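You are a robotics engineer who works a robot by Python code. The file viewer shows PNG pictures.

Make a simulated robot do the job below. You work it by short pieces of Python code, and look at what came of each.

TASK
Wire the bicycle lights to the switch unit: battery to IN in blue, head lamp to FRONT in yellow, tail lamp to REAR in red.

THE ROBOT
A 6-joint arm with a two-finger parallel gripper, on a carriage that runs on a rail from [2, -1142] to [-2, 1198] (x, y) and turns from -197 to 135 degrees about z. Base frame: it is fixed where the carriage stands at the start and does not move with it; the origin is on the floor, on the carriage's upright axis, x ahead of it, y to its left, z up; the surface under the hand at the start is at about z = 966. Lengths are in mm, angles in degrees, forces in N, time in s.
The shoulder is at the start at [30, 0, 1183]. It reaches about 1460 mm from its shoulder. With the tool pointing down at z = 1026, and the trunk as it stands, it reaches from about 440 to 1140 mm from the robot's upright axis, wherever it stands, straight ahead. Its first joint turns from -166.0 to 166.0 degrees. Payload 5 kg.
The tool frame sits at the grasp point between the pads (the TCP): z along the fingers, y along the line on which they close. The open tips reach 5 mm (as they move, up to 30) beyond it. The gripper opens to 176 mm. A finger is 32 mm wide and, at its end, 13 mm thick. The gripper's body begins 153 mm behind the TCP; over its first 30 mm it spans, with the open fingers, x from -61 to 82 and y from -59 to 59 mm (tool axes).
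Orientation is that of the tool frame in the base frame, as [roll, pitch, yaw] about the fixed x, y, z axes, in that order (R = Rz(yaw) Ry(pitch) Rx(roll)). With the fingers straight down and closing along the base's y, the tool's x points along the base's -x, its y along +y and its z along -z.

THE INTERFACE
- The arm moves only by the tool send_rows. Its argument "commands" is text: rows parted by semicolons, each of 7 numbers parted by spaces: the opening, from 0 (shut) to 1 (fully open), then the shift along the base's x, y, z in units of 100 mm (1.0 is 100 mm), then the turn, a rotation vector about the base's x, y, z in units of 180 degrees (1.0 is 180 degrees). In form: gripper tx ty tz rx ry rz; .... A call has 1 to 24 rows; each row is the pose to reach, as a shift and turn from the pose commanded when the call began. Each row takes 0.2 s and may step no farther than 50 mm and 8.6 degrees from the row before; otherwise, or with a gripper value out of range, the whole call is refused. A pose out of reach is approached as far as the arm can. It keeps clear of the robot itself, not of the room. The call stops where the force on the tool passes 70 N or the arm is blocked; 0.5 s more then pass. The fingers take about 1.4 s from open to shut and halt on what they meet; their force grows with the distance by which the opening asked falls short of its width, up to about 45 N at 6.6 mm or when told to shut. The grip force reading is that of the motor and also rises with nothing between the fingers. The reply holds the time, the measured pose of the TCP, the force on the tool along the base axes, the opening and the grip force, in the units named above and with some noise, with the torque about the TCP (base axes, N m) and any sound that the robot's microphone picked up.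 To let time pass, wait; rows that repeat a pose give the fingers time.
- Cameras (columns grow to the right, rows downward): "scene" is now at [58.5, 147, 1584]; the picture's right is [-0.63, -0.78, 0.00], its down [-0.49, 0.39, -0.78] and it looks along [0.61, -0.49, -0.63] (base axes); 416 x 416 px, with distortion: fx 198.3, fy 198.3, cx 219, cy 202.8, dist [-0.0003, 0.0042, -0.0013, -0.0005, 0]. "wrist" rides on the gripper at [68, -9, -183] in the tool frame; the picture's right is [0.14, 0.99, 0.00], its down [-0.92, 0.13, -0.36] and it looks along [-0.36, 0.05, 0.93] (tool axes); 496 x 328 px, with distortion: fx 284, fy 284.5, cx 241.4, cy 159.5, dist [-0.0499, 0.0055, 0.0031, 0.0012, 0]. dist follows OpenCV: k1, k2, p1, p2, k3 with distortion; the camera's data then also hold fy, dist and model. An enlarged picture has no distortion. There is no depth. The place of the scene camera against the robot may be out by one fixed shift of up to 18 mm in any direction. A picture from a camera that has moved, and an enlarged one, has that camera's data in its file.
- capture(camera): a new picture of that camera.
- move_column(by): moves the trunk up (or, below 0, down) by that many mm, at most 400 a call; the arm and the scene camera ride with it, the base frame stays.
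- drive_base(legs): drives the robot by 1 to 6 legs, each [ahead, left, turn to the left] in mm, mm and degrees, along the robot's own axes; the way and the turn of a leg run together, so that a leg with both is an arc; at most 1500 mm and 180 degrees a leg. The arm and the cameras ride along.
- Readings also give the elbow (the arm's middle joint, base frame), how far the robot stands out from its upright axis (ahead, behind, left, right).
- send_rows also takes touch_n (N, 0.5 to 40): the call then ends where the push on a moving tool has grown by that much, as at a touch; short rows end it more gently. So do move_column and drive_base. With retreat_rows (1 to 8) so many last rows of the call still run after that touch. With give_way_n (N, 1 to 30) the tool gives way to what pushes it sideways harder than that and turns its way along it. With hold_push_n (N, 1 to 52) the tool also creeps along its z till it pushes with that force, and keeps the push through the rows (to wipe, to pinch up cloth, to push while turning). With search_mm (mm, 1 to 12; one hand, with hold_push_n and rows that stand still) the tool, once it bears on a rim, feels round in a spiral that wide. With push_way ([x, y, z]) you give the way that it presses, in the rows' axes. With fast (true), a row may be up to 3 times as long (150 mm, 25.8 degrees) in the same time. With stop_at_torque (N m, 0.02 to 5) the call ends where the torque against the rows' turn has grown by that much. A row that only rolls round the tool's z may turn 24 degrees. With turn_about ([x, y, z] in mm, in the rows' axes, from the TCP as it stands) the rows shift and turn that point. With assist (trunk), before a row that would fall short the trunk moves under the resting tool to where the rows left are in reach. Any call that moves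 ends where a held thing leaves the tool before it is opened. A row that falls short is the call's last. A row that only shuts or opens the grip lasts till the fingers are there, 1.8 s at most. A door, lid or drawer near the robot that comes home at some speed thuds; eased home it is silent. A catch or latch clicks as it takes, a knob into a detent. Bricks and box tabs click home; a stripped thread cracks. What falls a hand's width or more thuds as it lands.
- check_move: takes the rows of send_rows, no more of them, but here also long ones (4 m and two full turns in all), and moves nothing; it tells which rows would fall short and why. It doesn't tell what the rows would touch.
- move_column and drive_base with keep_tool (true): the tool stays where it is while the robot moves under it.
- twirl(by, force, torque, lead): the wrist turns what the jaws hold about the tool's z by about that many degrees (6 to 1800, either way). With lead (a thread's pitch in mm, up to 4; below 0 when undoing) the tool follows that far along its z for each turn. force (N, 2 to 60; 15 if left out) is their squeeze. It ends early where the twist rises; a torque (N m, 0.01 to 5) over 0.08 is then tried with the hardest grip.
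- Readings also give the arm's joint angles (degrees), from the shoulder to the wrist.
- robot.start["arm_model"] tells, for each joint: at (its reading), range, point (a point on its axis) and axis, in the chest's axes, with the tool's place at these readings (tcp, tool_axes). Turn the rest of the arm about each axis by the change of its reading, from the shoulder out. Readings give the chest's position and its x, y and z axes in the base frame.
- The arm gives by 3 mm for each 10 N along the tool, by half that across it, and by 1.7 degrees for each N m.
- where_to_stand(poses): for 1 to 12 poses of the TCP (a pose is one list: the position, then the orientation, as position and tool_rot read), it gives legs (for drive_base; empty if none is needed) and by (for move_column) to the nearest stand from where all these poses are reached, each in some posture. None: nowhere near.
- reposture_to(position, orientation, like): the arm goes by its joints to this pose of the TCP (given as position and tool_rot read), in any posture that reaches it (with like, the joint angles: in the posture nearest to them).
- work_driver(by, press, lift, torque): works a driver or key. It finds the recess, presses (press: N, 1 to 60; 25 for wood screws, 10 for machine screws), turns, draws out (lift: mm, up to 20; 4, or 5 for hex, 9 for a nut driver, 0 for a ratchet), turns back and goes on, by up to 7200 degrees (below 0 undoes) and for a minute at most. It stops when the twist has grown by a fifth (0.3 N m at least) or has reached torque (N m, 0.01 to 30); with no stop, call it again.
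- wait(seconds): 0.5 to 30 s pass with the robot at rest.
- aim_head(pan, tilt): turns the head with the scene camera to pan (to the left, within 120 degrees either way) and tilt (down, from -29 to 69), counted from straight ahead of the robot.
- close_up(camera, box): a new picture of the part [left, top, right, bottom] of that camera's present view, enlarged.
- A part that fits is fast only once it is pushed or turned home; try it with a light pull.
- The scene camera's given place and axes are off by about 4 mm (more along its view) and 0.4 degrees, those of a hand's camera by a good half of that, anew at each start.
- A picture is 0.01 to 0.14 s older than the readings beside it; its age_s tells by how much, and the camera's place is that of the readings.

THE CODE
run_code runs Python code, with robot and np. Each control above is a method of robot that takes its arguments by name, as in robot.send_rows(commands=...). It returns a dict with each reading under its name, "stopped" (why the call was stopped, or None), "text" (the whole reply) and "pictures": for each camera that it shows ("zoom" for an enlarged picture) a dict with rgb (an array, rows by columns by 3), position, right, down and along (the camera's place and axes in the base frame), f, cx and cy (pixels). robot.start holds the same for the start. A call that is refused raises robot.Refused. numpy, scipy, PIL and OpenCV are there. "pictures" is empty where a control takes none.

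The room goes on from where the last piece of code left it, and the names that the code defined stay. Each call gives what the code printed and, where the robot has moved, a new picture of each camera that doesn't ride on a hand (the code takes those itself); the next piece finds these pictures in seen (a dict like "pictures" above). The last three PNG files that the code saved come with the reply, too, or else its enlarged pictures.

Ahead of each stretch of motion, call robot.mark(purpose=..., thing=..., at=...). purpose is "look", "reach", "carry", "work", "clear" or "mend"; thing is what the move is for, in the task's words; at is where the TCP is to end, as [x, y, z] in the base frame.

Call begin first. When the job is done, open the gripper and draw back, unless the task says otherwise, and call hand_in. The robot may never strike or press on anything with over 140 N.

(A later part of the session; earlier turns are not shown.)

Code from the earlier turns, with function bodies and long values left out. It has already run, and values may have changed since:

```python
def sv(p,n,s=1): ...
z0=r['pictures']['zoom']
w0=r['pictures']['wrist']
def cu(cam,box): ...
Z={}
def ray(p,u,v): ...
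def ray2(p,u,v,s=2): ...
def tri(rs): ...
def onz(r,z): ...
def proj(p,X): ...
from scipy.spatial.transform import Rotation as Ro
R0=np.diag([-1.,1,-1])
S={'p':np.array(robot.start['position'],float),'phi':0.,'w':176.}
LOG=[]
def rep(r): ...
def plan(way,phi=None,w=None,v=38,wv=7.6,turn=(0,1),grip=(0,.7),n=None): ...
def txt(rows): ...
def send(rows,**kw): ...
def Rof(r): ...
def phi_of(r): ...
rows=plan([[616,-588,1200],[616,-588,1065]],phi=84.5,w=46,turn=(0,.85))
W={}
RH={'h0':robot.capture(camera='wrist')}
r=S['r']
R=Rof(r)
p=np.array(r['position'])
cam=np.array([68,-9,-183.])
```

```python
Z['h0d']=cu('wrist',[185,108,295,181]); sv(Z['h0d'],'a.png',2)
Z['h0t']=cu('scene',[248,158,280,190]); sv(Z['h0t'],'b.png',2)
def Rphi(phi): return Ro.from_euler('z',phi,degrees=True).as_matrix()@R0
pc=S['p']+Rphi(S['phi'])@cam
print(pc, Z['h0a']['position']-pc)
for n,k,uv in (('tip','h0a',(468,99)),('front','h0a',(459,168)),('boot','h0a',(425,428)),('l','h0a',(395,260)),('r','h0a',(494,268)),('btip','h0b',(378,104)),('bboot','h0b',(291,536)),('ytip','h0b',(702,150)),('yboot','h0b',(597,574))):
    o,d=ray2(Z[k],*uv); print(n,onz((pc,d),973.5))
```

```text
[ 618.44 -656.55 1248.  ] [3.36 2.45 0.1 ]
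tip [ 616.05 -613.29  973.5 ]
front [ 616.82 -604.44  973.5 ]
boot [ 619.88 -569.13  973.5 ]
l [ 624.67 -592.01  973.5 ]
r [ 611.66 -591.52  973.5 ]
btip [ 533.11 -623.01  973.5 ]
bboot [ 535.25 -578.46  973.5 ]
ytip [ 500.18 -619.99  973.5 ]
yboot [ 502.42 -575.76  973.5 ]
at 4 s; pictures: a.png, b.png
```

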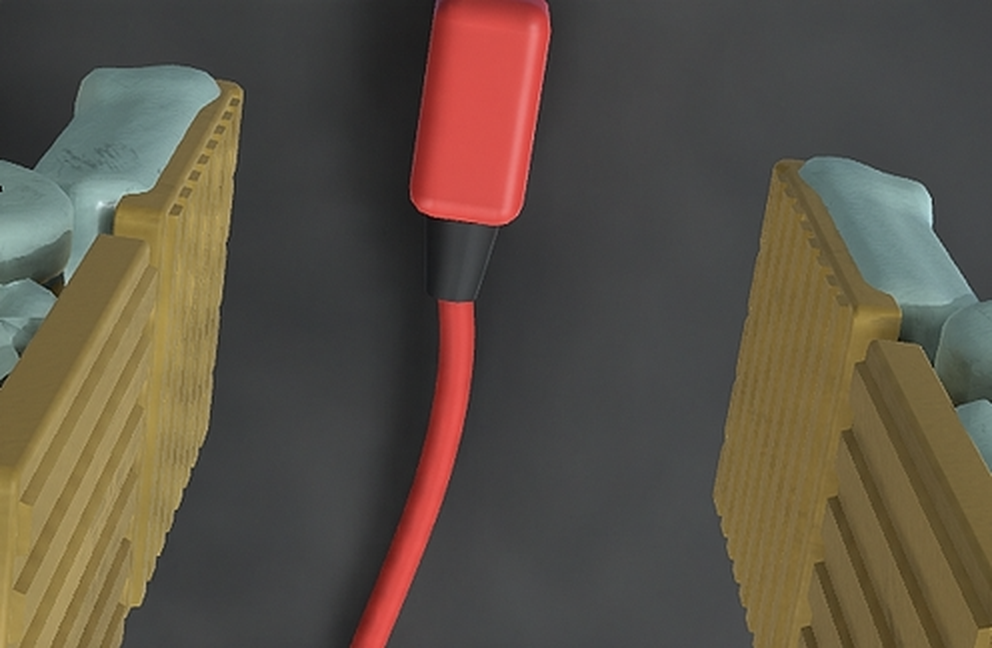

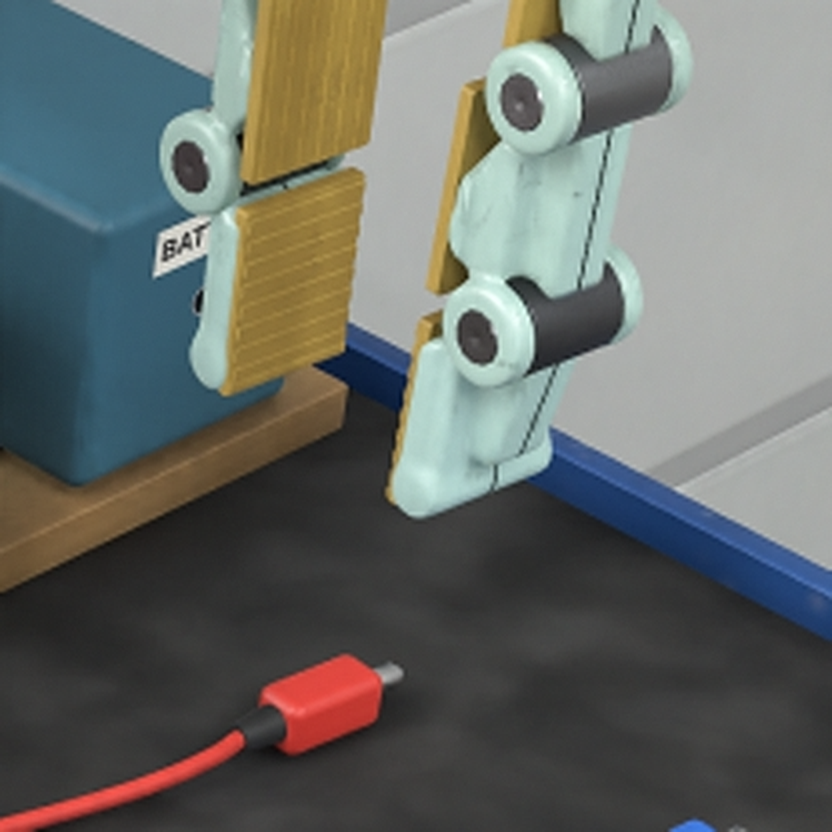

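```python
robot.mark(purpose='reach',thing='red lead, right plug',at=[616,-589,992])
r=send(plan([[616,-589,1001]],phi=85,w=28,v=25))
rows=[(S['p']+[0,0,-2.*i],85,28) for i in range(1,10)]
r=send(rows,touch_n=3)
Z['g0']=cu('wrist',[185,108,295,181]); sv(Z['g0'],'a.png',2)
Z['g0s']=cu('scene',[244,166,276,198]); sv(Z['g0s'],'b.png',2)
print(Z['g0']['position'])
```

```text
{'stopped': None, 'time': 4.7, 'position': [616.0, -589.2, 1000.2], 'tool_rot': [-180.0, 0.0, -94.9], 'contact_force': [1.1, -0.4, -0.7], 'ft_torque': [0.02, 0.03, -0.02], 'width': 27.8, 'grip_force': 0.0, 'joint angles': [45.1, 41.9, 0.0, 93.3, -0.1, 44.7, -130.2]}
[]
{'stopped': "stopped in row 8: the force on the tool changed by as much as was asked; the commanded pose now lies on the row's line, as far along as the tool got", 'time': 6.7, 'position': [615.9, -588.8, 988.7], 'tool_rot': [-180.0, -0.1, -94.9], 'contact_force': [0.2, -0.2, -1.0], 'ft_torque': [-0.03, 0.01, 0.0], 'width': 27.8, 'grip_force': 0.0, 'joint angles': [45.1, 42.6, 0.0, 93.7, -0.1, 43.6, -130.1]}
["stopped in row 8: the force on the tool changed by as much as was asked; the commanded pose now lies on the row's line, as far along as the tool got"]
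[ 621.3 -656.6 1172.7]
at 7 s; pictures: scene, a.png, b.png
```

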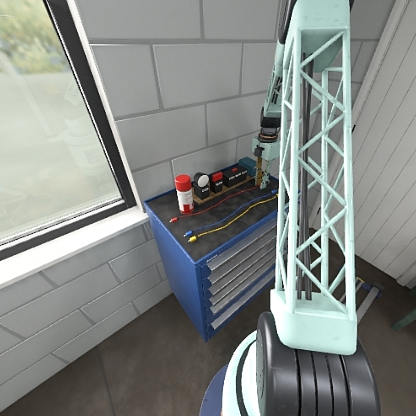

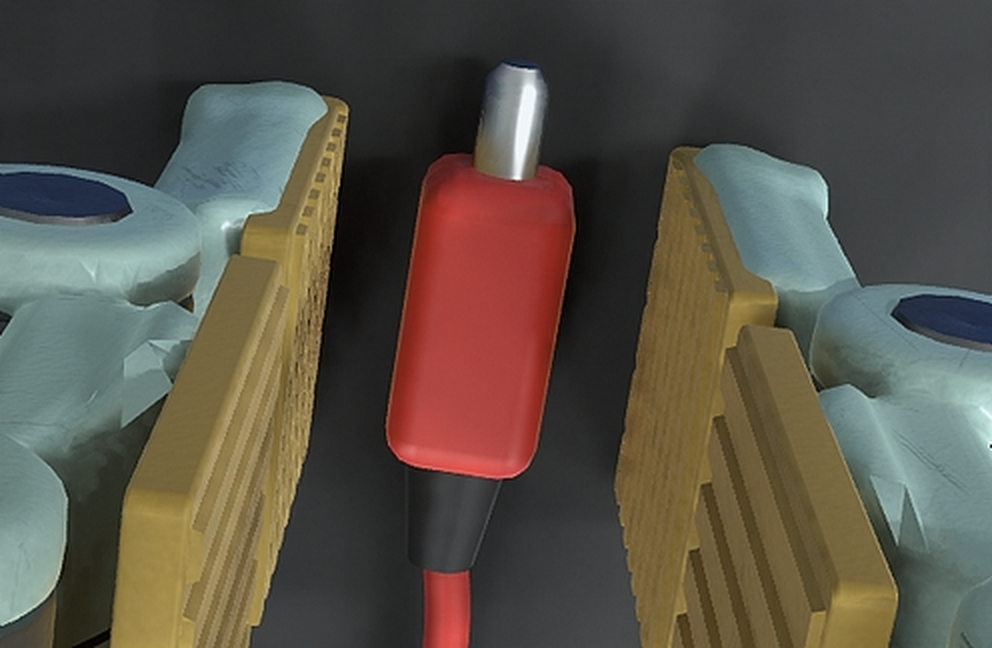

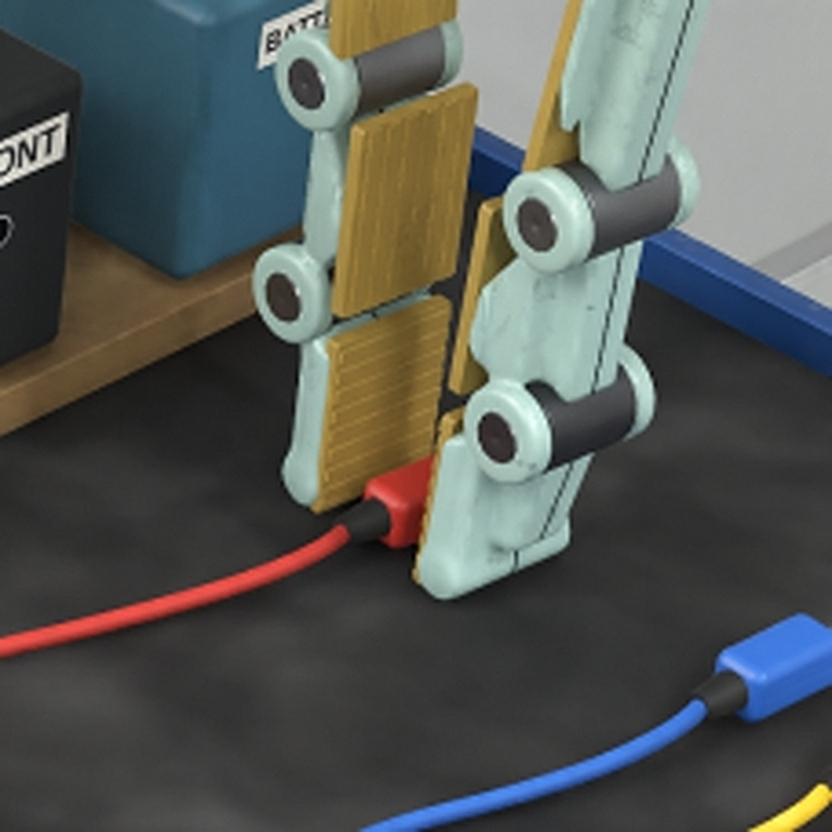

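```python
ZG=990.5
S.update(p=np.array([616,-589,989.]),phi=85.)
robot.mark(purpose='reach',thing='red lead, right plug',at=[616,-589,ZG])
q=np.array([616,-589,ZG])
r=send([(q,85,22),(q,85,0),(q,85,0)])
Z['g0c']=cu('wrist',[185,108,295,181]); sv(Z['g0c'],'a.png',2); print(Z['g0c']['position'])
if 8<r['width']<17:
    rows=plan([[612,-585,1050],[585,-480,1055],[592,-260,1045],[613,-118,1040],[613,-115,1012]],phi=-93,w=0,n=24)
    print([np.round(np.linalg.norm(a[0]-b[0])) for a,b in zip(rows,rows[1:])], max(abs(a[1]-b[1]) for a,b in zip(rows,rows[1:])))
    print(robot.check_move(commands=txt(rows))['text'])
    robot.mark(purpose='carry',thing='red lead, right plug',at=[613,-115,991])
    r=send(rows)
    W['p0']=robot.capture(camera='wrist')['pictures']['wrist']; sv(W['p0'],'b.png',2)
    sv(cu('scene',[155,140,285,270]),'c.png',2)
```

```text
{'stopped': None, 'time': 7.6, 'position': [616.9, -587.2, 989.9], 'tool_rot': [-180.0, -0.1, -94.9], 'contact_force': [0.2, -0.9, 0.4], 'ft_torque': [0.01, 0.04, 0.0], 'width': 12.9, 'grip_force': 44.6, 'joint angles': [45.1, 42.5, 0.0, 93.7, -0.1, 43.7, -130.1]}
['mean force: [-0.27, 0.25, 0.14]']
[ 620.  -656.2 1173.4]
[np.float64(7.0), np.float64(12.0), np.float64(17.0), np.float64(22.0), np.float64(27.0), np.float64(29.0), np.float64(29.0), np.float64(29.0), np.float64(29.0), np.float64(29.0), np.float64(29.0), np.float64(29.0), np.float64(29.0), np.float64(29.0), np.float64(29.0), np.float64(29.0), np.float64(29.0), np.float64(27.0), np.float64(22.0), np.float64(17.0), np.float64(12.0), np.float64(7.0), np.float64(2.0)] 8.240740740740762
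every row is in reach
{'stopped': None, 'time': 12.7, 'position': [611.2, -114.7, 1012.1], 'tool_rot': [179.8, 0.0, 87.2], 'contact_force': [-0.4, 0.0, 0.0], 'ft_torque': [0.0, -0.02, -0.01], 'width': 13.0, 'grip_force': 44.7, 'joint angles': [11.1, 27.0, 0.0, 125.4, -0.3, 27.5, 82.0]}
[]
at 13 s; pictures: scene, a.png, b.png, c.png
```

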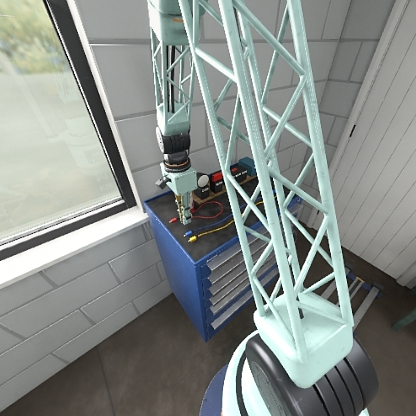

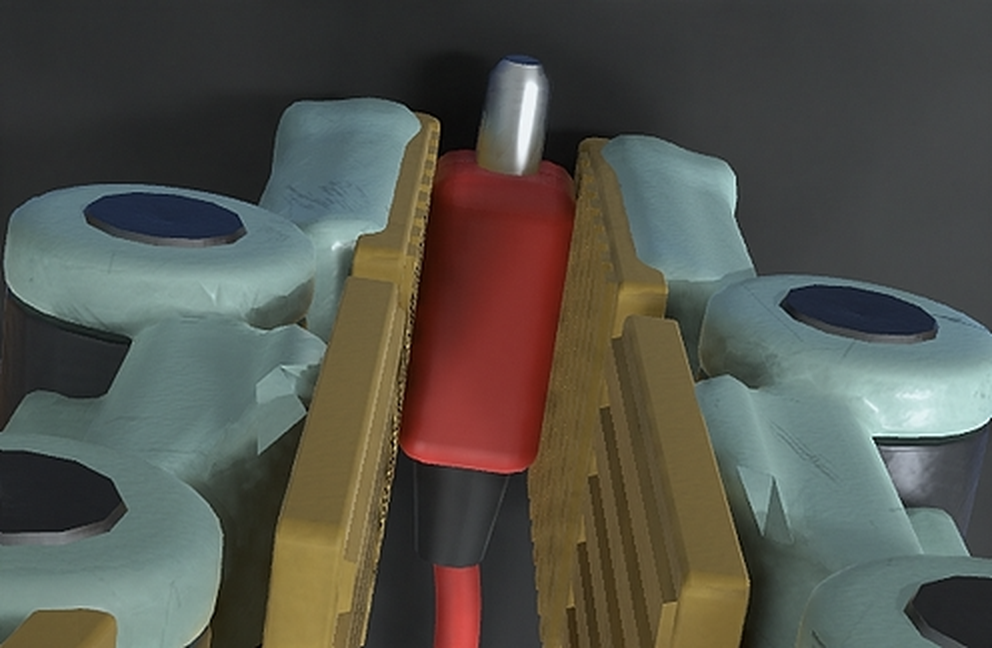

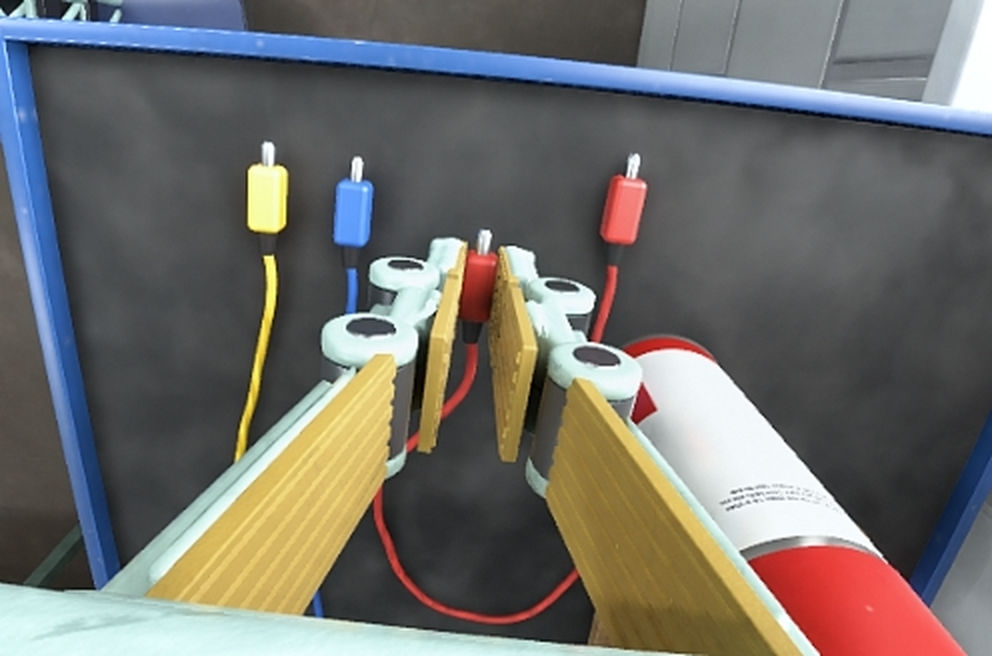

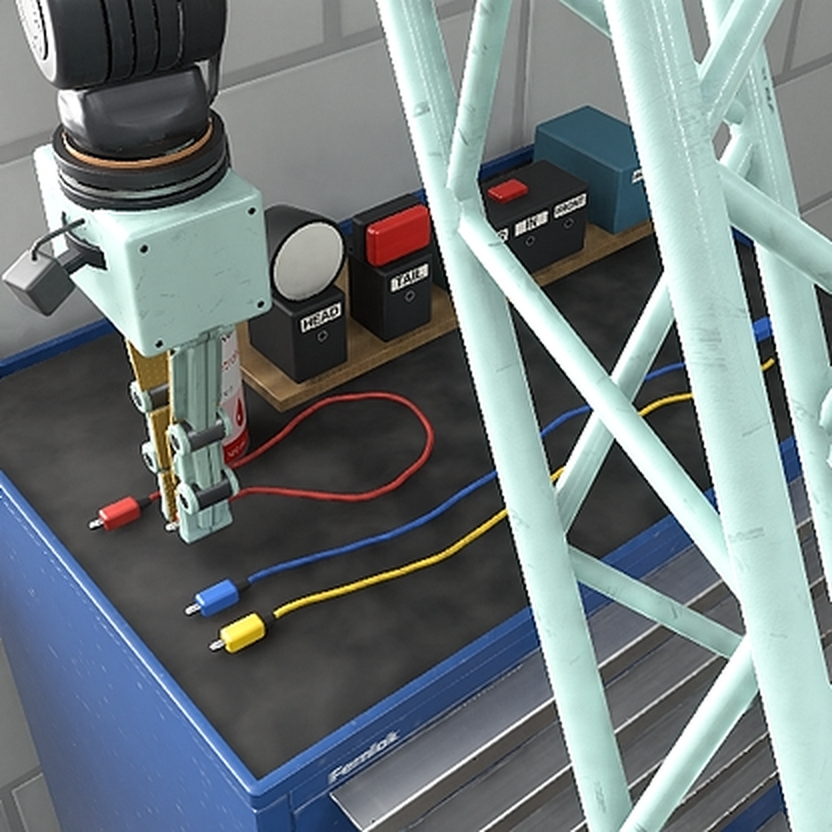

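```python
PO={}  # commanded pose at each wrist picture
for k in ['w0','w1','w2','w3','w4','w5']: PO[k]=(np.array([682.4,-467.9,1315.2]),0.)
for k in ['h0a','h0b','h0c','h0d']: PO[k]=(np.array([616,-588,1065.]),84.5)
PO['g0']=(np.array([616,-589,989.]),85.)
def wcu(k,box,fn=None):
    Z[k]=cu('wrist',box); PO[k]=(S['p'].copy(),S['phi'])
    if fn: sv(Z[k],fn,2)
    print(k,Z[k]['position'],'minus nominal',Z[k]['position']-(S['p']+Rphi(S['phi'])@cam))
wcu('p0a',[105,62,215,135],'a.png'); wcu('p0b',[260,66,370,139],'b.png')
robot.mark(purpose='carry',thing='red lead, right plug',at=[613,-115,991])
rows=plan([[613,-115,991]],phi=-112,w=0,n=4)
r=send(rows)
robot.mark(purpose='clear',thing='red lead, right plug',at=[613,-115,991])
r=send([(S['p'],-112,18),(S['p'],-112,26)])
sv(cu('scene',[162,190,232,260]),'c.png',2)
```

```text
p0a [ 606.6  -47.1 1195.6] minus nominal [-0.97 -0.48  0.6 ]
p0b [ 606.6  -47.1 1195.6] minus nominal [-0.97 -0.48  0.6 ]
{'stopped': None, 'time': 14.0, 'position': [613.1, -115.3, 991.4], 'tool_rot': [-179.9, 0.1, 68.2], 'contact_force': [0.4, 0.0, -0.8], 'ft_torque': [0.02, -0.04, 0.0], 'width': 13.0, 'grip_force': 44.5, 'joint angles': [11.1, 29.0, 0.0, 125.7, -0.2, 25.4, 100.9]}
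[]
{'stopped': None, 'time': 15.1, 'position': [613.3, -115.5, 991.4], 'tool_rot': [-179.8, 0.1, 68.3], 'contact_force': [0.6, -0.1, 0.1], 'ft_torque': [0.03, 0.01, -0.01], 'width': 25.5, 'grip_force': 0.1, 'joint angles': [11.1, 29.0, 0.0, 125.7, -0.1, 25.5, 100.7]}
['mean force: [0.07, 0.21, -0.27]']
at 15 s; pictures: scene, a.png, b.png, c.png
```

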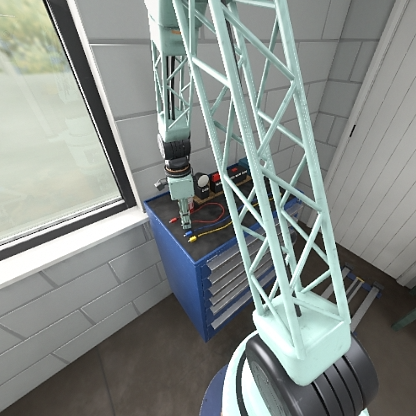

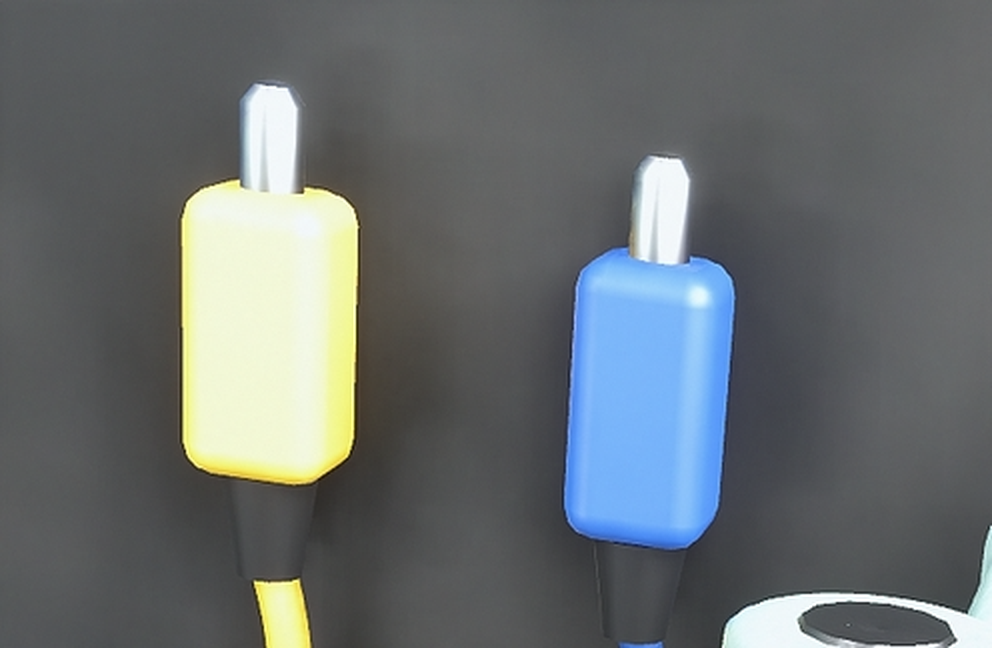

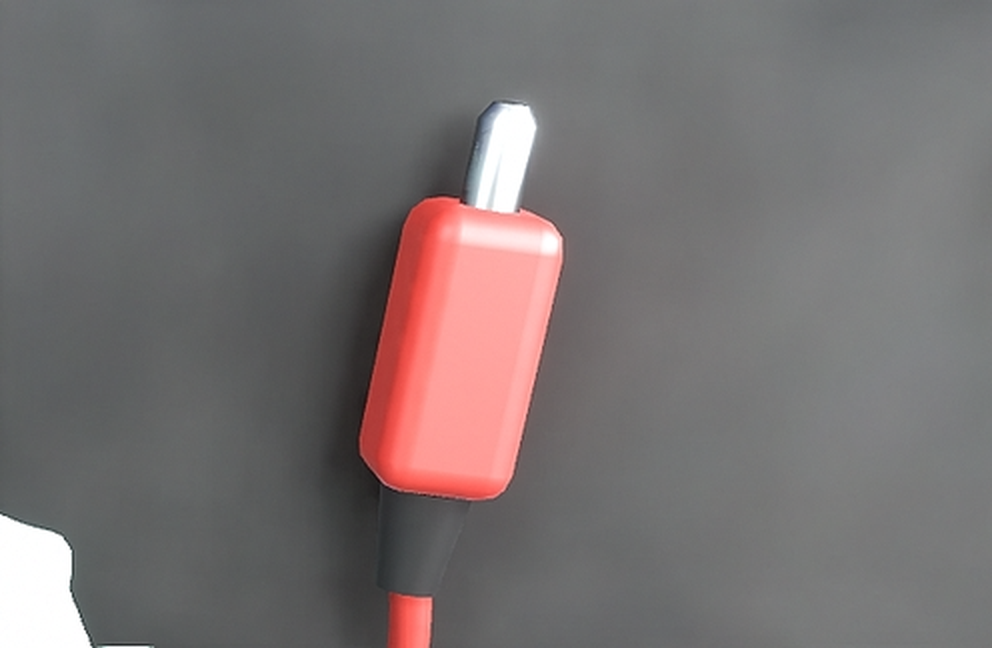

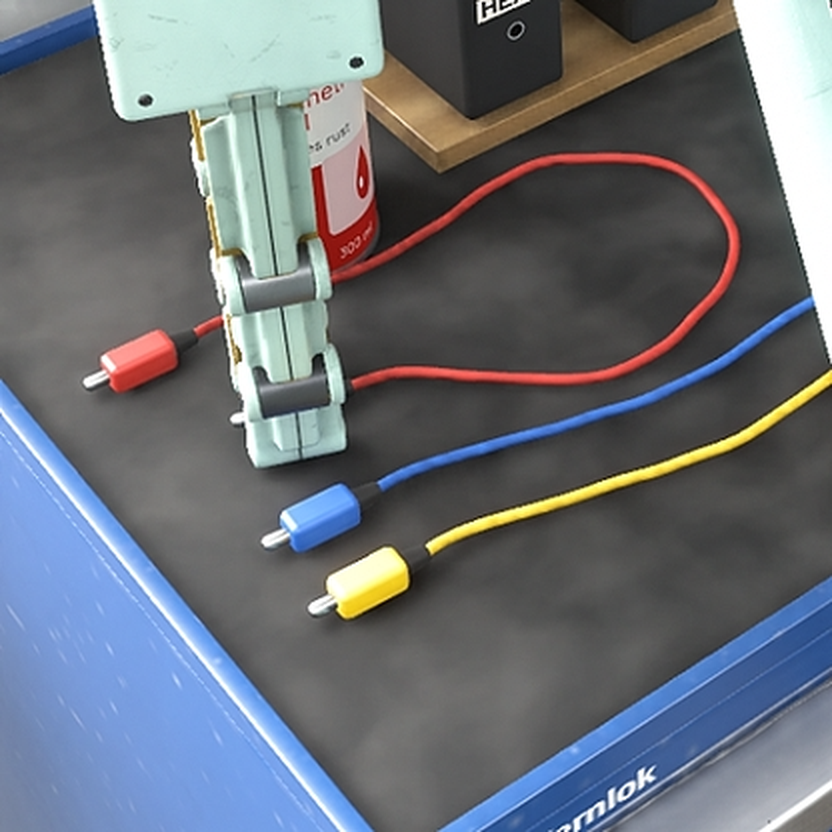

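```python
from scipy.optimize import least_squares
A0=R0.T@np.array([w0['right'],w0['down'],w0['along']]).T   # camera axes in tool frame
u_,_,vt=np.linalg.svd(A0);A0=u_@vt
OBS=[('rRt','w5',312,294),('rRt','h0a',468,99),('rRt','g0',521,66),('rRt','s2',787,587),
('rRb','w5',713,397),('rRb','h0a',425,426),('rRb','g0',446,567),('rRb','s2',682,631),
('rLt','w3',685,565),('rLt','p0b',512,102),('rLt','s3',133,291),('rLb','w3',577,536),('rLb','p0b',411,591),('rLb','s3',298,222),
('bLt','w3',793,249),('bLt','p0a',664,155),('bLt','s3',384,533),('bLb','w3',672,223),('bLb','p0a',638,639),('bLb','s3',553,451),
('yLt','w3',847,141),('yLt','p0a',271,82),('yLt','s3',451,631),('yLb','w3',723,115),('yLb','p0a',273,577),('yLb','s3',623,543),
('BAT','h0c',439,391),('BAT','w1',343,326),('BAT','s2',657,337),
('brd','h0c',517,66),('brd','w1',262,290),('brd','s2',752,396),
('bRt','h0b',378,104),('bRt','h0s',622,556),('bRb','h0b',291,534),('bRb','h0s',541,597),
('yRt','h0b',702,150),('yRt','s4',549,318),('yRb','h0b',597,572),('yRb','h0s',609,642),
('HEAD','s1',301,477),('HEAD','w3',143,583),('TAIL','s1',539,370),('REAR','s2',237,529),('IN','s2',345,479),('FRONT','s2',450,431)]
SOCK=['HEAD','TAIL','REAR','IN','FRONT','BAT']
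def campic(k,c):
    p=dict(Z[k])
    if k in PO:
        t,ph=PO[k];R=Rphi(ph); A=R@Ro.from_rotvec(np.radians(c[3:6])).as_matrix()@A0
        p['position']=t+R@(cam+c[:3])
    else:
        A=Ro.from_rotvec(np.radians(c[9:12])).as_matrix()@np.array([z0['right'],z0['down'],z0['along']]).T
        p['position']=z0['position']+c[6:9]
    p['right'],p['down'],p['along']=A.T; return p
def bundle(verbose=True):
    global CAL,PT
    names=sorted({o[0] for o in OBS}); X0=[]
    for n in names:
        rs=[ray2(campic(k,np.zeros(12)),u,v) for m,k,u,v in OBS if m==n]
        X0.append(tri(rs)[0] if len(rs)>1 else onz(rs[0],1022))
    def res(x):
        c=x[:12];zp,zs,xs,sl=x[12:16];X=dict(zip(names,x[16:].reshape(-1,3)));out=[]
        cp={k:campic(k,c) for k in {o[1] for o in OBS}}
        for n,k,u,v in OBS:
            p=cp[k];d=np.linalg.norm(X[n]-p['position'])
            out+=list((proj(p,X[n])-[(u+.5)/2-.5,(v+.5)/2-.5])/p['f']*d/(.35+d/2000))
        for n in names:
            if n[0] in 'rby' and n[1] in 'LR': out.append((X[n][2]-zp)/.3)
            if n in SOCK: out+=[(X[n][2]-zs)/.2,(X[n][0]-xs-sl*(X[n][1]+460)/100)/.2]
        out+=list(c[:3]/3)+list(c[3:6]/.3)+list(c[6:9]/10)+list(c[9:12]/.5)+[(zp-972.5)/2]
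        return np.array(out)
    s=least_squares(res,np.r_[np.zeros(12),973,1020,700,0,np.ravel(X0)])
    CAL=s.x[:12];PT=dict(zip(names,s.x[16:].reshape(-1,3)))
    print('cal',CAL,'zp,zs,xs,slope',s.x[12:16],'rms',np.sqrt(np.mean(s.fun**2)))
    if verbose:
        for n in names: print(n,PT[n])
    print([(o[:2],s.fun[2*i:2*i+2].round(1)) for i,o in enumerate(OBS) if abs(s.fun[2*i:2*i+2]).max()>1.5])
    return s
s=bundle()
def cray(k,u,v): return ray2(campic(k,CAL),u,v)
```

```text
cal [-0.24  1.22 -3.88 -0.15 -0.26 -0.11 -4.68  7.68  0.17  0.17  0.25  0.03] zp,zs,xs,slope [ 970.77 1013.45  700.84   -0.22] rms 0.6866422451382478
BAT [ 701.22 -636.69 1013.43]
FRONT [ 701.03 -540.56 1013.45]
HEAD [ 700.43 -280.61 1013.44]
IN [ 700.93 -495.15 1013.45]
REAR [ 700.82 -450.23 1013.45]
TAIL [ 700.63 -365.12 1013.45]
bLb [ 559.79 -117.76  970.85]
bLt [562.06 -72.5  970.85]
bRb [ 532.03 -575.15  970.79]
bRt [ 529.85 -620.52  970.77]
brd [ 697.13 -686.61  973.92]
rLb [ 668.26 -108.19  970.71]
rLt [671.28 -63.17 970.48]
rRb [ 618.72 -565.75  970.75]
rRt [ 614.56 -610.96  970.71]
yLb [ 525.19 -114.56  970.88]
yLt [527.22 -69.26 970.84]
yRb [ 498.34 -572.41  970.81]
yRt [ 496.03 -617.38  970.74]
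[(('rLt', 'w3'), array([ 2.3, -2.1])), (('rLt', 'p0b'), array([2.2, 2.7])), (('rLb', 's3'), array([-2. ,  0.4]))]
at 15 s; pictures: none, as the robot has not moved
```

```python
OBS=[o for o in OBS if o[1]!='p0b']
s=bundle()
print(s.fun[:2*len(OBS)].reshape(-1,2).round(1).tolist())
C=np.linalg.inv(s.jac.T@s.jac); print(np.sqrt(np.diag(C))[:16], np.sqrt(C[12,12]+C[13,13]-2*C[12,13]))
print(onz(cray('p0b',512,102),s.x[12]),onz(cray('p0b',411,591),s.x[12]))
Z['chk']=cu('scene',[162,205,210,253]); sv(Z['chk'],'a.png',2); print(Z['chk']['position'],Z['h0s']['position'],Z['h0s']['along'],Z['chk']['along'])
```

```text
cal [-2.29  1.48 -2.56 -0.12 -0.04 -0.04 -0.75  7.79 -6.65 -0.01  0.06 -0.18] zp,zs,xs,slope [ 971.63 1014.41  700.45   -0.05] rms 0.36694553849613487
BAT [ 700.53 -635.89 1014.41]
FRONT [ 700.51 -540.43 1014.42]
HEAD [ 700.35 -281.74 1014.39]
IN [ 700.48 -495.17 1014.42]
REAR [ 700.45 -450.41 1014.42]
TAIL [ 700.4  -365.66 1014.41]
bLb [ 560.41 -118.68  971.61]
bLt [562.7  -73.76 971.65]
bRb [ 532.84 -574.72  971.62]
bRt [ 530.56 -619.72  971.62]
brd [ 696.25 -685.37  975.81]
rLb [ 667.83 -110.86  971.72]
rLt [672.57 -66.49 971.62]
rRb [ 618.77 -565.52  971.6 ]
rRt [ 614.57 -610.33  971.61]
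yLb [ 526.04 -115.4   971.65]
yLt [528.09 -70.44 971.65]
yRb [ 499.42 -571.94  971.62]
yRt [ 497.01 -616.54  971.57]
[]
[[0.3, -0.3], [0.8, -0.6], [-1.1, 0.5], [0.3, -0.2], [-0.1, -0.8], [0.4, -0.1], [-1.0, 0.2], [-0.1, -0.1], [-0.2, -0.5], [-0.6, -0.4], [-0.6, -0.4], [-0.8, 0.4], [0.2, 0.2], [0.1, 0.2], [0.3, 0.5], [0.1, -0.1], [0.0, 0.1], [-0.1, -0.1], [-0.0, 0.5], [-0.3, -0.0], [0.4, 0.3], [-0.2, -0.2], [0.0, -0.2], [-0.2, -0.2], [-0.0, -0.0], [0.2, 0.4], [0.5, 0.0], [0.2, 0.2], [-0.2, 0.6], [0.7, 0.1], [0.1, -0.0], [-0.2, -0.1], [0.2, -0.1], [-0.4, -0.1], [0.3, 0.0], [-0.4, -0.5], [0.4, -0.2], [-0.8, -0.1], [1.1, -0.0], [0.6, 0.7], [-0.0, -0.1], [0.0, 0.1], [0.1, 0.3], [0.2, 0.3]]
[1.22 1.25 1.8  0.12 0.14 0.14 3.96 2.35 4.17 0.16 0.25 0.18 1.69 1.84
 0.49 0.29] 0.7642510421781394
[669.47 -63.24 971.63] [ 668.12 -108.19  971.63]
[  58.6  147.  1584. ] [  58.4  147.1 1584. ] [ 0.61 -0.49 -0.63] [ 0.61 -0.49 -0.63]
at 15 s; pictures: a.png
```

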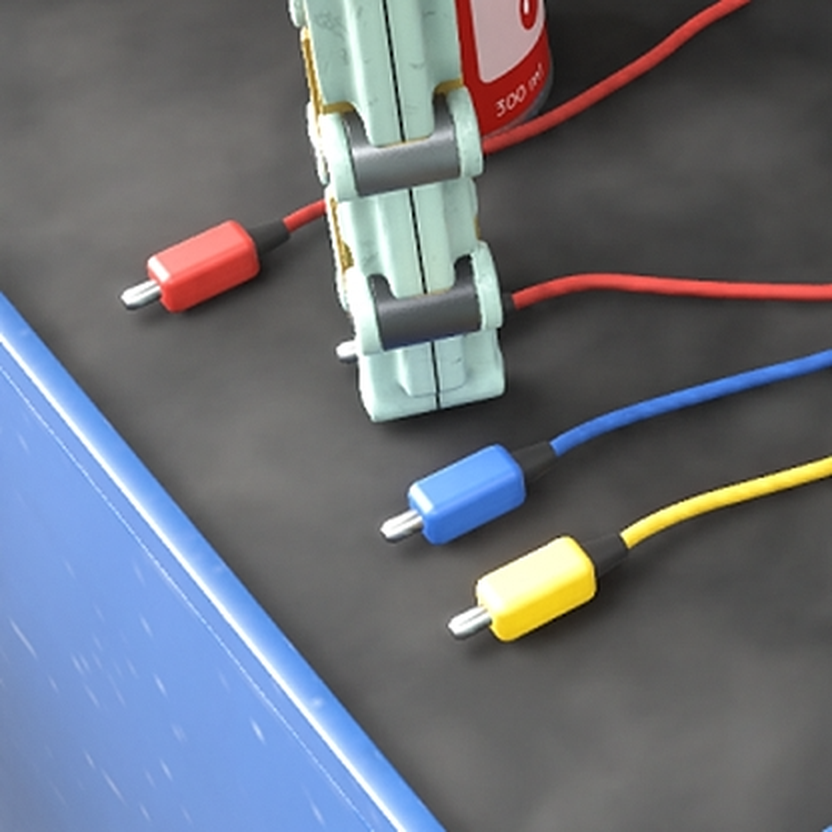

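```python
BACK=29.
def grasp_of(t,b):
    d=(t-b)[:2];d/=np.linalg.norm(d); m=(t+b)[:2]/2
    return np.r_[m+d*(22.5-BACK),ZG],float(np.degrees(np.arctan2(d[1],d[0])))
g,ph=grasp_of(PT['bLt'],PT['bLb']);print(g,ph)
rows=plan([[613,-115,1060],[g[0],g[1],1060],[g[0],g[1],1016]],phi=ph,w=22,n=24)
# rise first, turn evenly all the way
from scipy.interpolate import BSpline
cp=np.array([S['p'],[613,-115,1075],[g[0],g[1],1065],[g[0],g[1],1016]]);B=BSpline([0]*4+[1]*4,cp,3)
st=np.r_[4,np.full(23,(ph-S['phi']-4)/23)]
rows=[(B((i+1)/24),S['phi']+st[:i+1].sum(),26 if i<8 else 22) for i in range(24)]
print(st.max(),robot.check_move(commands=txt(rows))['text'])
robot.mark(purpose='reach',thing='blue lead, left plug',at=list(g))
r=send(rows)
wcu('h1',[170,75,320,174],'a.png')
sv(cu('scene',[162,190,232,260]),'c.png',2)
p=campic('h1',CAL);print([(proj(p,PT[n])+.5)*2-.5 for n in ['bLt','bLb','yLt','yLb']])
```

```text
[ 561.23 -102.71  990.5 ] 87.07830672563075
8.481665509810032 every row is in reach
{'stopped': None, 'time': 20.3, 'position': [562.3, -101.9, 1015.5], 'tool_rot': [179.9, -0.1, -92.7], 'contact_force': [-0.2, -0.4, -0.9], 'ft_torque': [0.01, 0.02, -0.01], 'width': 21.4, 'grip_force': 0.1, 'joint angles': [10.9, 24.1, 0.0, 131.4, 0.0, 24.6, -98.1]}
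[]
h1 [ 569.6 -170.2 1199. ] minus nominal [2.85 0.88 0.  ]
[array([427.75, 591.48]), array([473.93, 264.19]), array([679.69, 634.38]), array([740.9 , 312.92])]
at 20 s; pictures: scene, a.png, c.png
```

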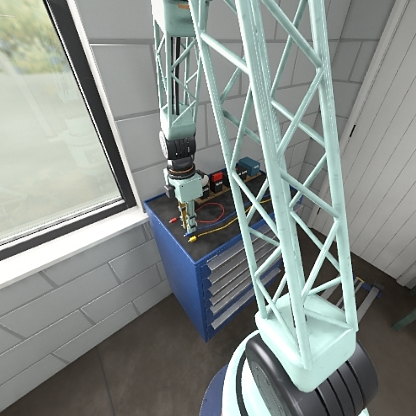

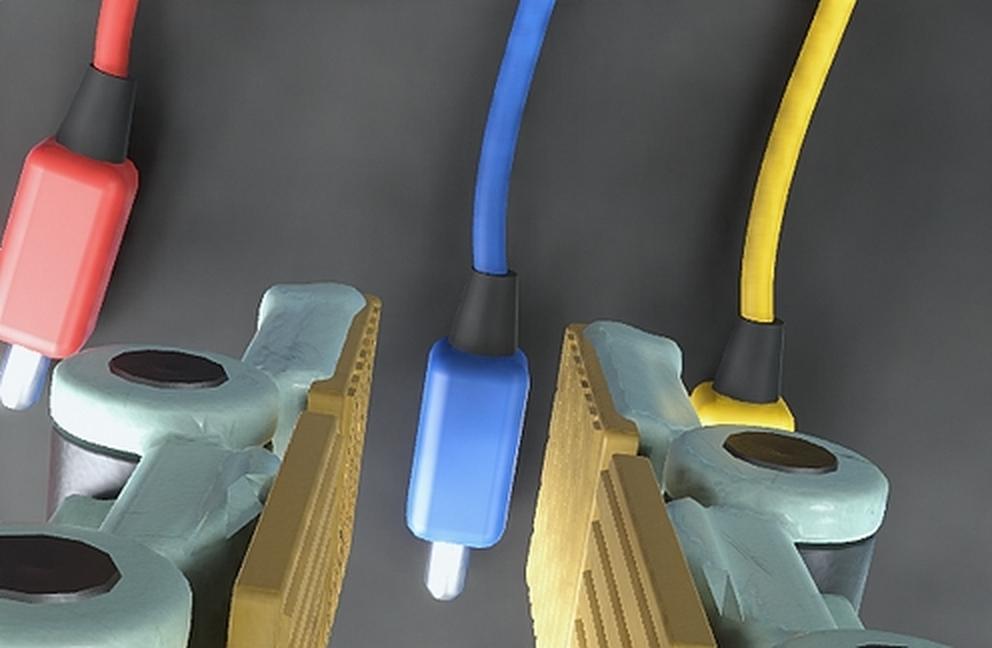

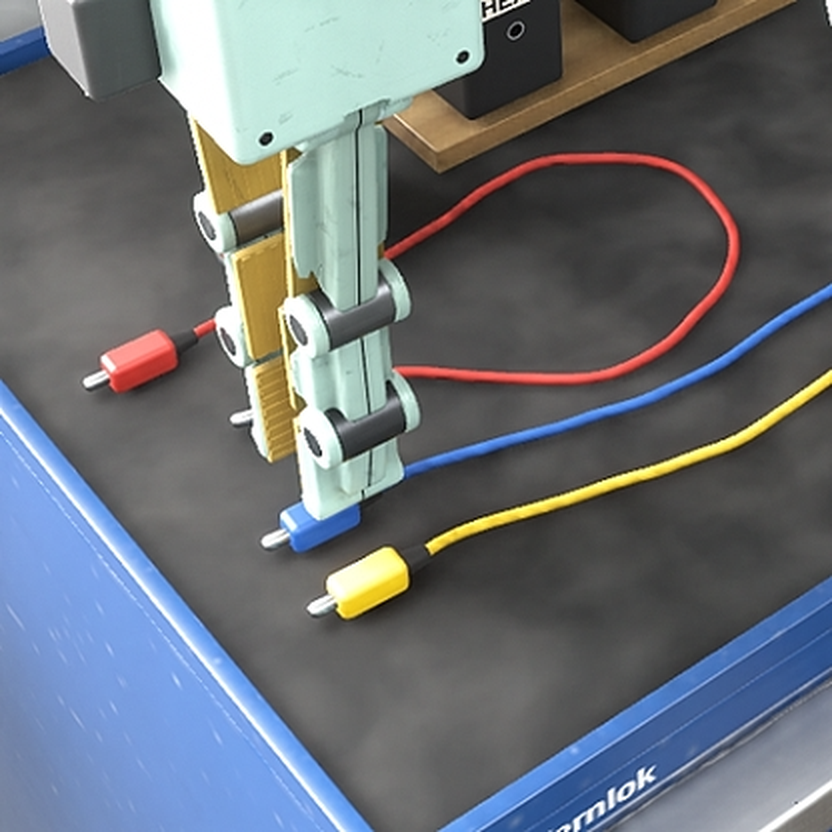

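```python
t=onz(cray('h1',443,597),971.6);b=onz(cray('h1',494,273),971.6);print(t,b)
print('red parked',onz(cray('h1',15,409),971.6),onz(cray('h1',113,72),971.6))
PO['g0c']=(np.array([616,-589,ZG]),85.)
def intool(k,u,v,z):
    t,ph=PO[k]; X=onz(cray(k,u,v),t[2]-z); return Rphi(ph).T@(X-t)
print('red in hand',intool('g0c',524,60,18.9),intool('g0c',457,562,18.9))
g,ph=grasp_of(t,b);print(g,ph)
robot.mark(purpose='reach',thing='blue lead, left plug',at=list(g))
rows=plan([[g[0],g[1],1008],g],phi=ph,w=22,n=5)
r=send(rows)
wcu('g1',[185,108,295,181],'a.png')
```

```text
[560.59 -73.11 971.6 ] [ 557.79 -117.78  971.6 ]
red parked [618.   -94.61 971.6 ] [ 606.07 -138.35  971.6 ]
red in hand [21.85  0.26 18.9 ] [-23.49   0.68  18.9 ]
[ 558.78 -101.94  990.5 ] 86.41273594895381
{'stopped': None, 'time': 21.8, 'position': [560.0, -101.3, 991.5], 'tool_rot': [179.9, 0.0, -93.5], 'contact_force': [0.3, -0.3, 0.6], 'ft_torque': [0.01, 0.02, -0.01], 'width': 21.4, 'grip_force': 0.0, 'joint angles': [10.8, 26.2, 0.0, 132.6, -0.1, 21.3, -97.2]}
[]
g1 [ 566.2 -169.2 1173.3] minus nominal [ 2.69  1.17 -0.2 ]
at 22 s; pictures: scene, a.png
```

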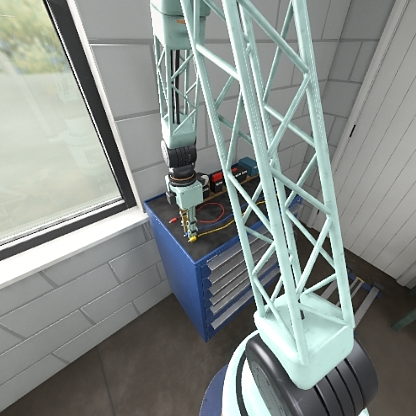

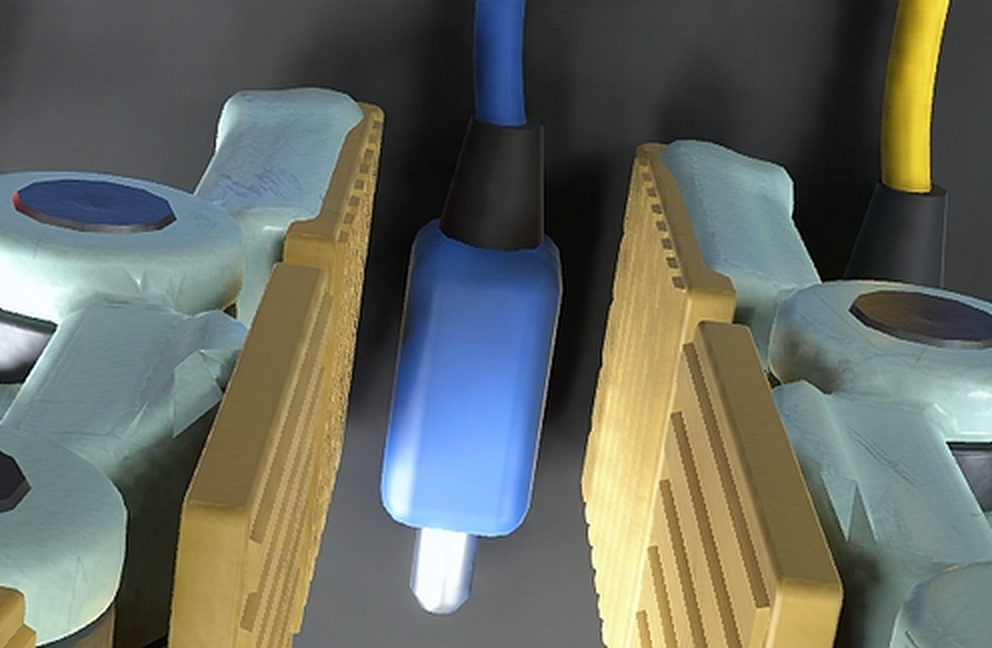

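```python
def close():
    q,ph=S['p'].copy(),S['phi']; return send([(q,ph,0),(q,ph,0)])
r=close()
BOX=[185,128,295,201]
wcu('g1c',BOX)
if 10<r['width']<15:
    pre=np.array([658.5,-495.2,1033.3])
    robot.mark(purpose='carry',thing='blue lead, plug for IN',at=list(pre))
    rows=plan([[560,-108,1055],[590,-280,1070],[630,-480,1045],pre],phi=0,w=0,v=32)
    print(len(rows),robot.check_move(commands=txt(rows))['text'])
    r=send(rows)
    wcu('i1',[185,140,295,213],'a.png')
    W['i1']=robot.capture(camera='wrist')['pictures']['wrist']; sv(W['i1'],'b.png',2)
    Z['i1s']=cu('scene',[222,164,254,196]); sv(Z['i1s'],'c.png',2)
```

```text
{'stopped': None, 'time': 22.7, 'position': [560.1, -101.4, 991.4], 'tool_rot': [179.9, 0.0, -93.5], 'contact_force': [0.9, 0.9, 1.0], 'ft_torque': [0.01, 0.0, 0.01], 'width': 12.8, 'grip_force': 44.7, 'joint angles': [10.8, 26.3, 0.0, 132.5, -0.1, 21.3, -97.3]}
['mean force: [0.07, 0.16, 0.13]']
g1c [ 566.3 -169.3 1173.1] minus nominal [ 2.79  1.07 -0.4 ]
19 every row is in reach
{'stopped': None, 'time': 27.0, 'position': [659.0, -495.3, 1033.4], 'tool_rot': [-179.9, 0.0, -179.8], 'contact_force': [-0.4, -0.2, -1.3], 'ft_torque': [0.02, -0.01, 0.0], 'width': 13.2, 'grip_force': 44.8, 'joint angles': [38.2, 38.1, 0.0, 96.9, -0.1, 44.9, -38.3]}
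[]
i1 [ 592.4 -503.8 1216.1] minus nominal [ 1.9  0.4 -0.2]
at 27 s; pictures: scene, a.png, b.png, c.png
```

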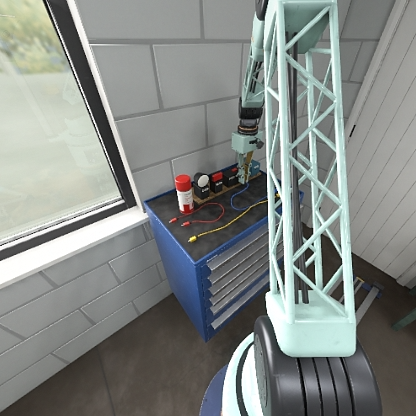

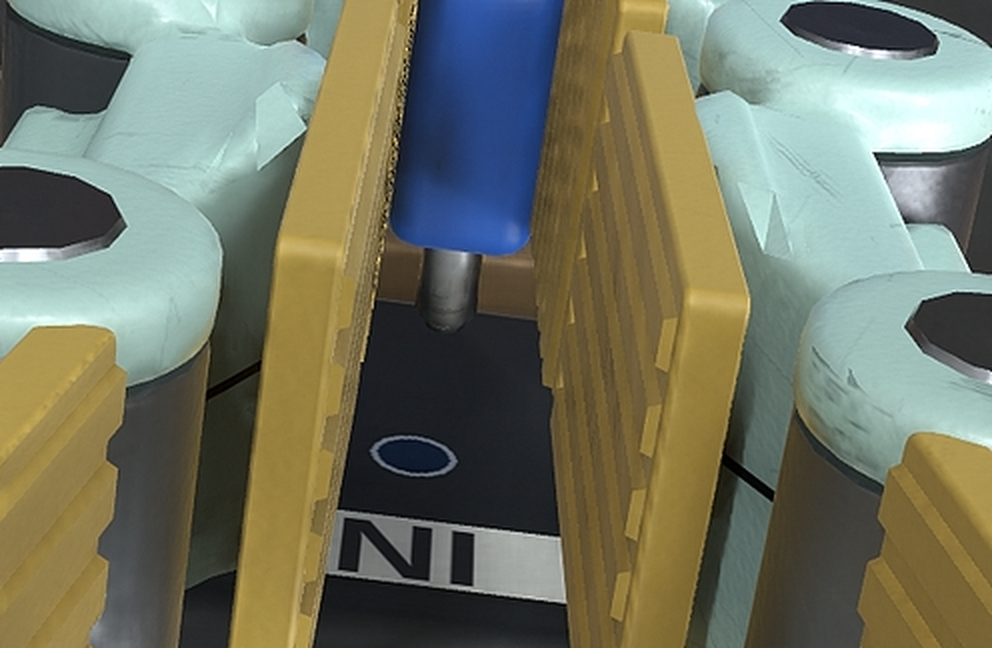

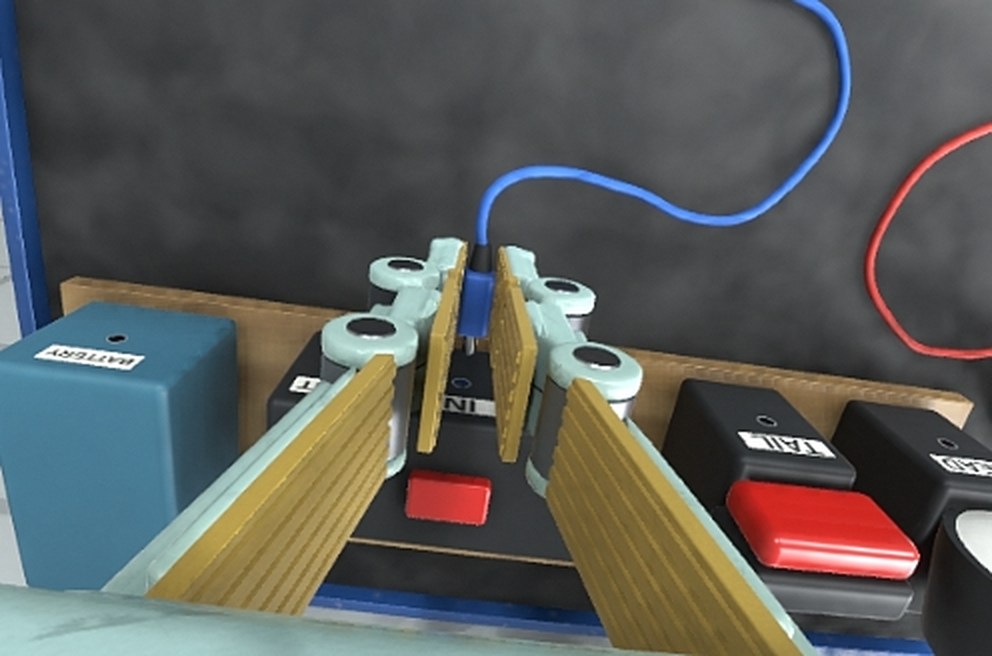

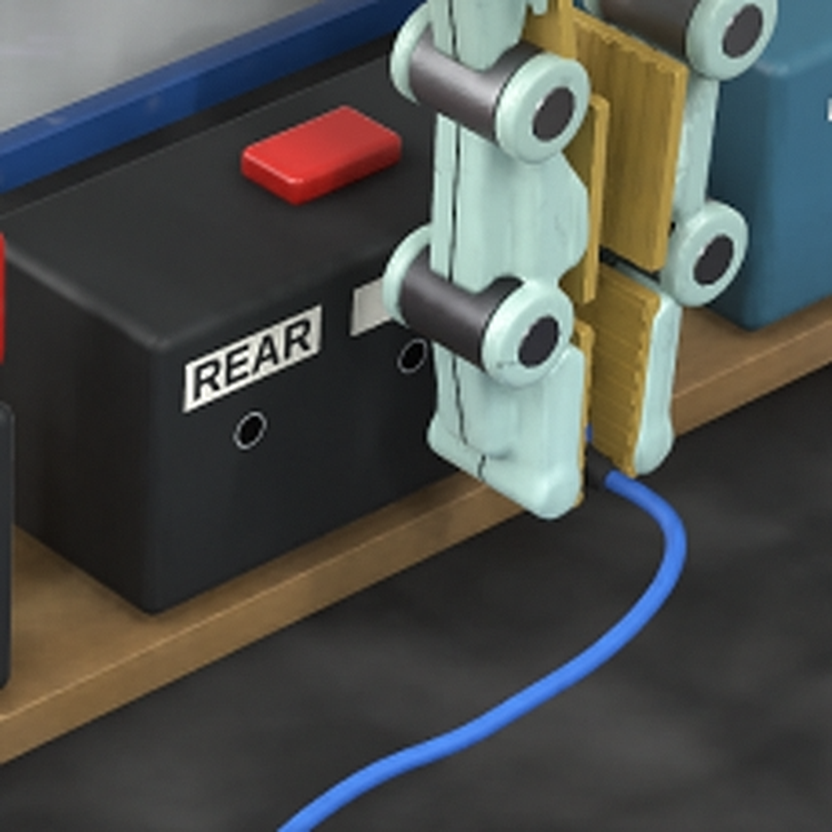

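```python
wcu('i1a',[20,135,110,195],'a.png'); wcu('i1b',[365,175,495,261],'b.png'); wcu('i1c',[185,108,295,181],'c.png')
```

```text
i1a [ 592.4 -503.8 1216.1] minus nominal [ 1.9  0.4 -0.2]
i1b [ 592.4 -503.8 1216.1] minus nominal [ 1.9  0.4 -0.2]
i1c [ 592.4 -503.8 1216.1] minus nominal [ 1.9  0.4 -0.2]
at 27 s; pictures: a.png, b.png, c.png
```

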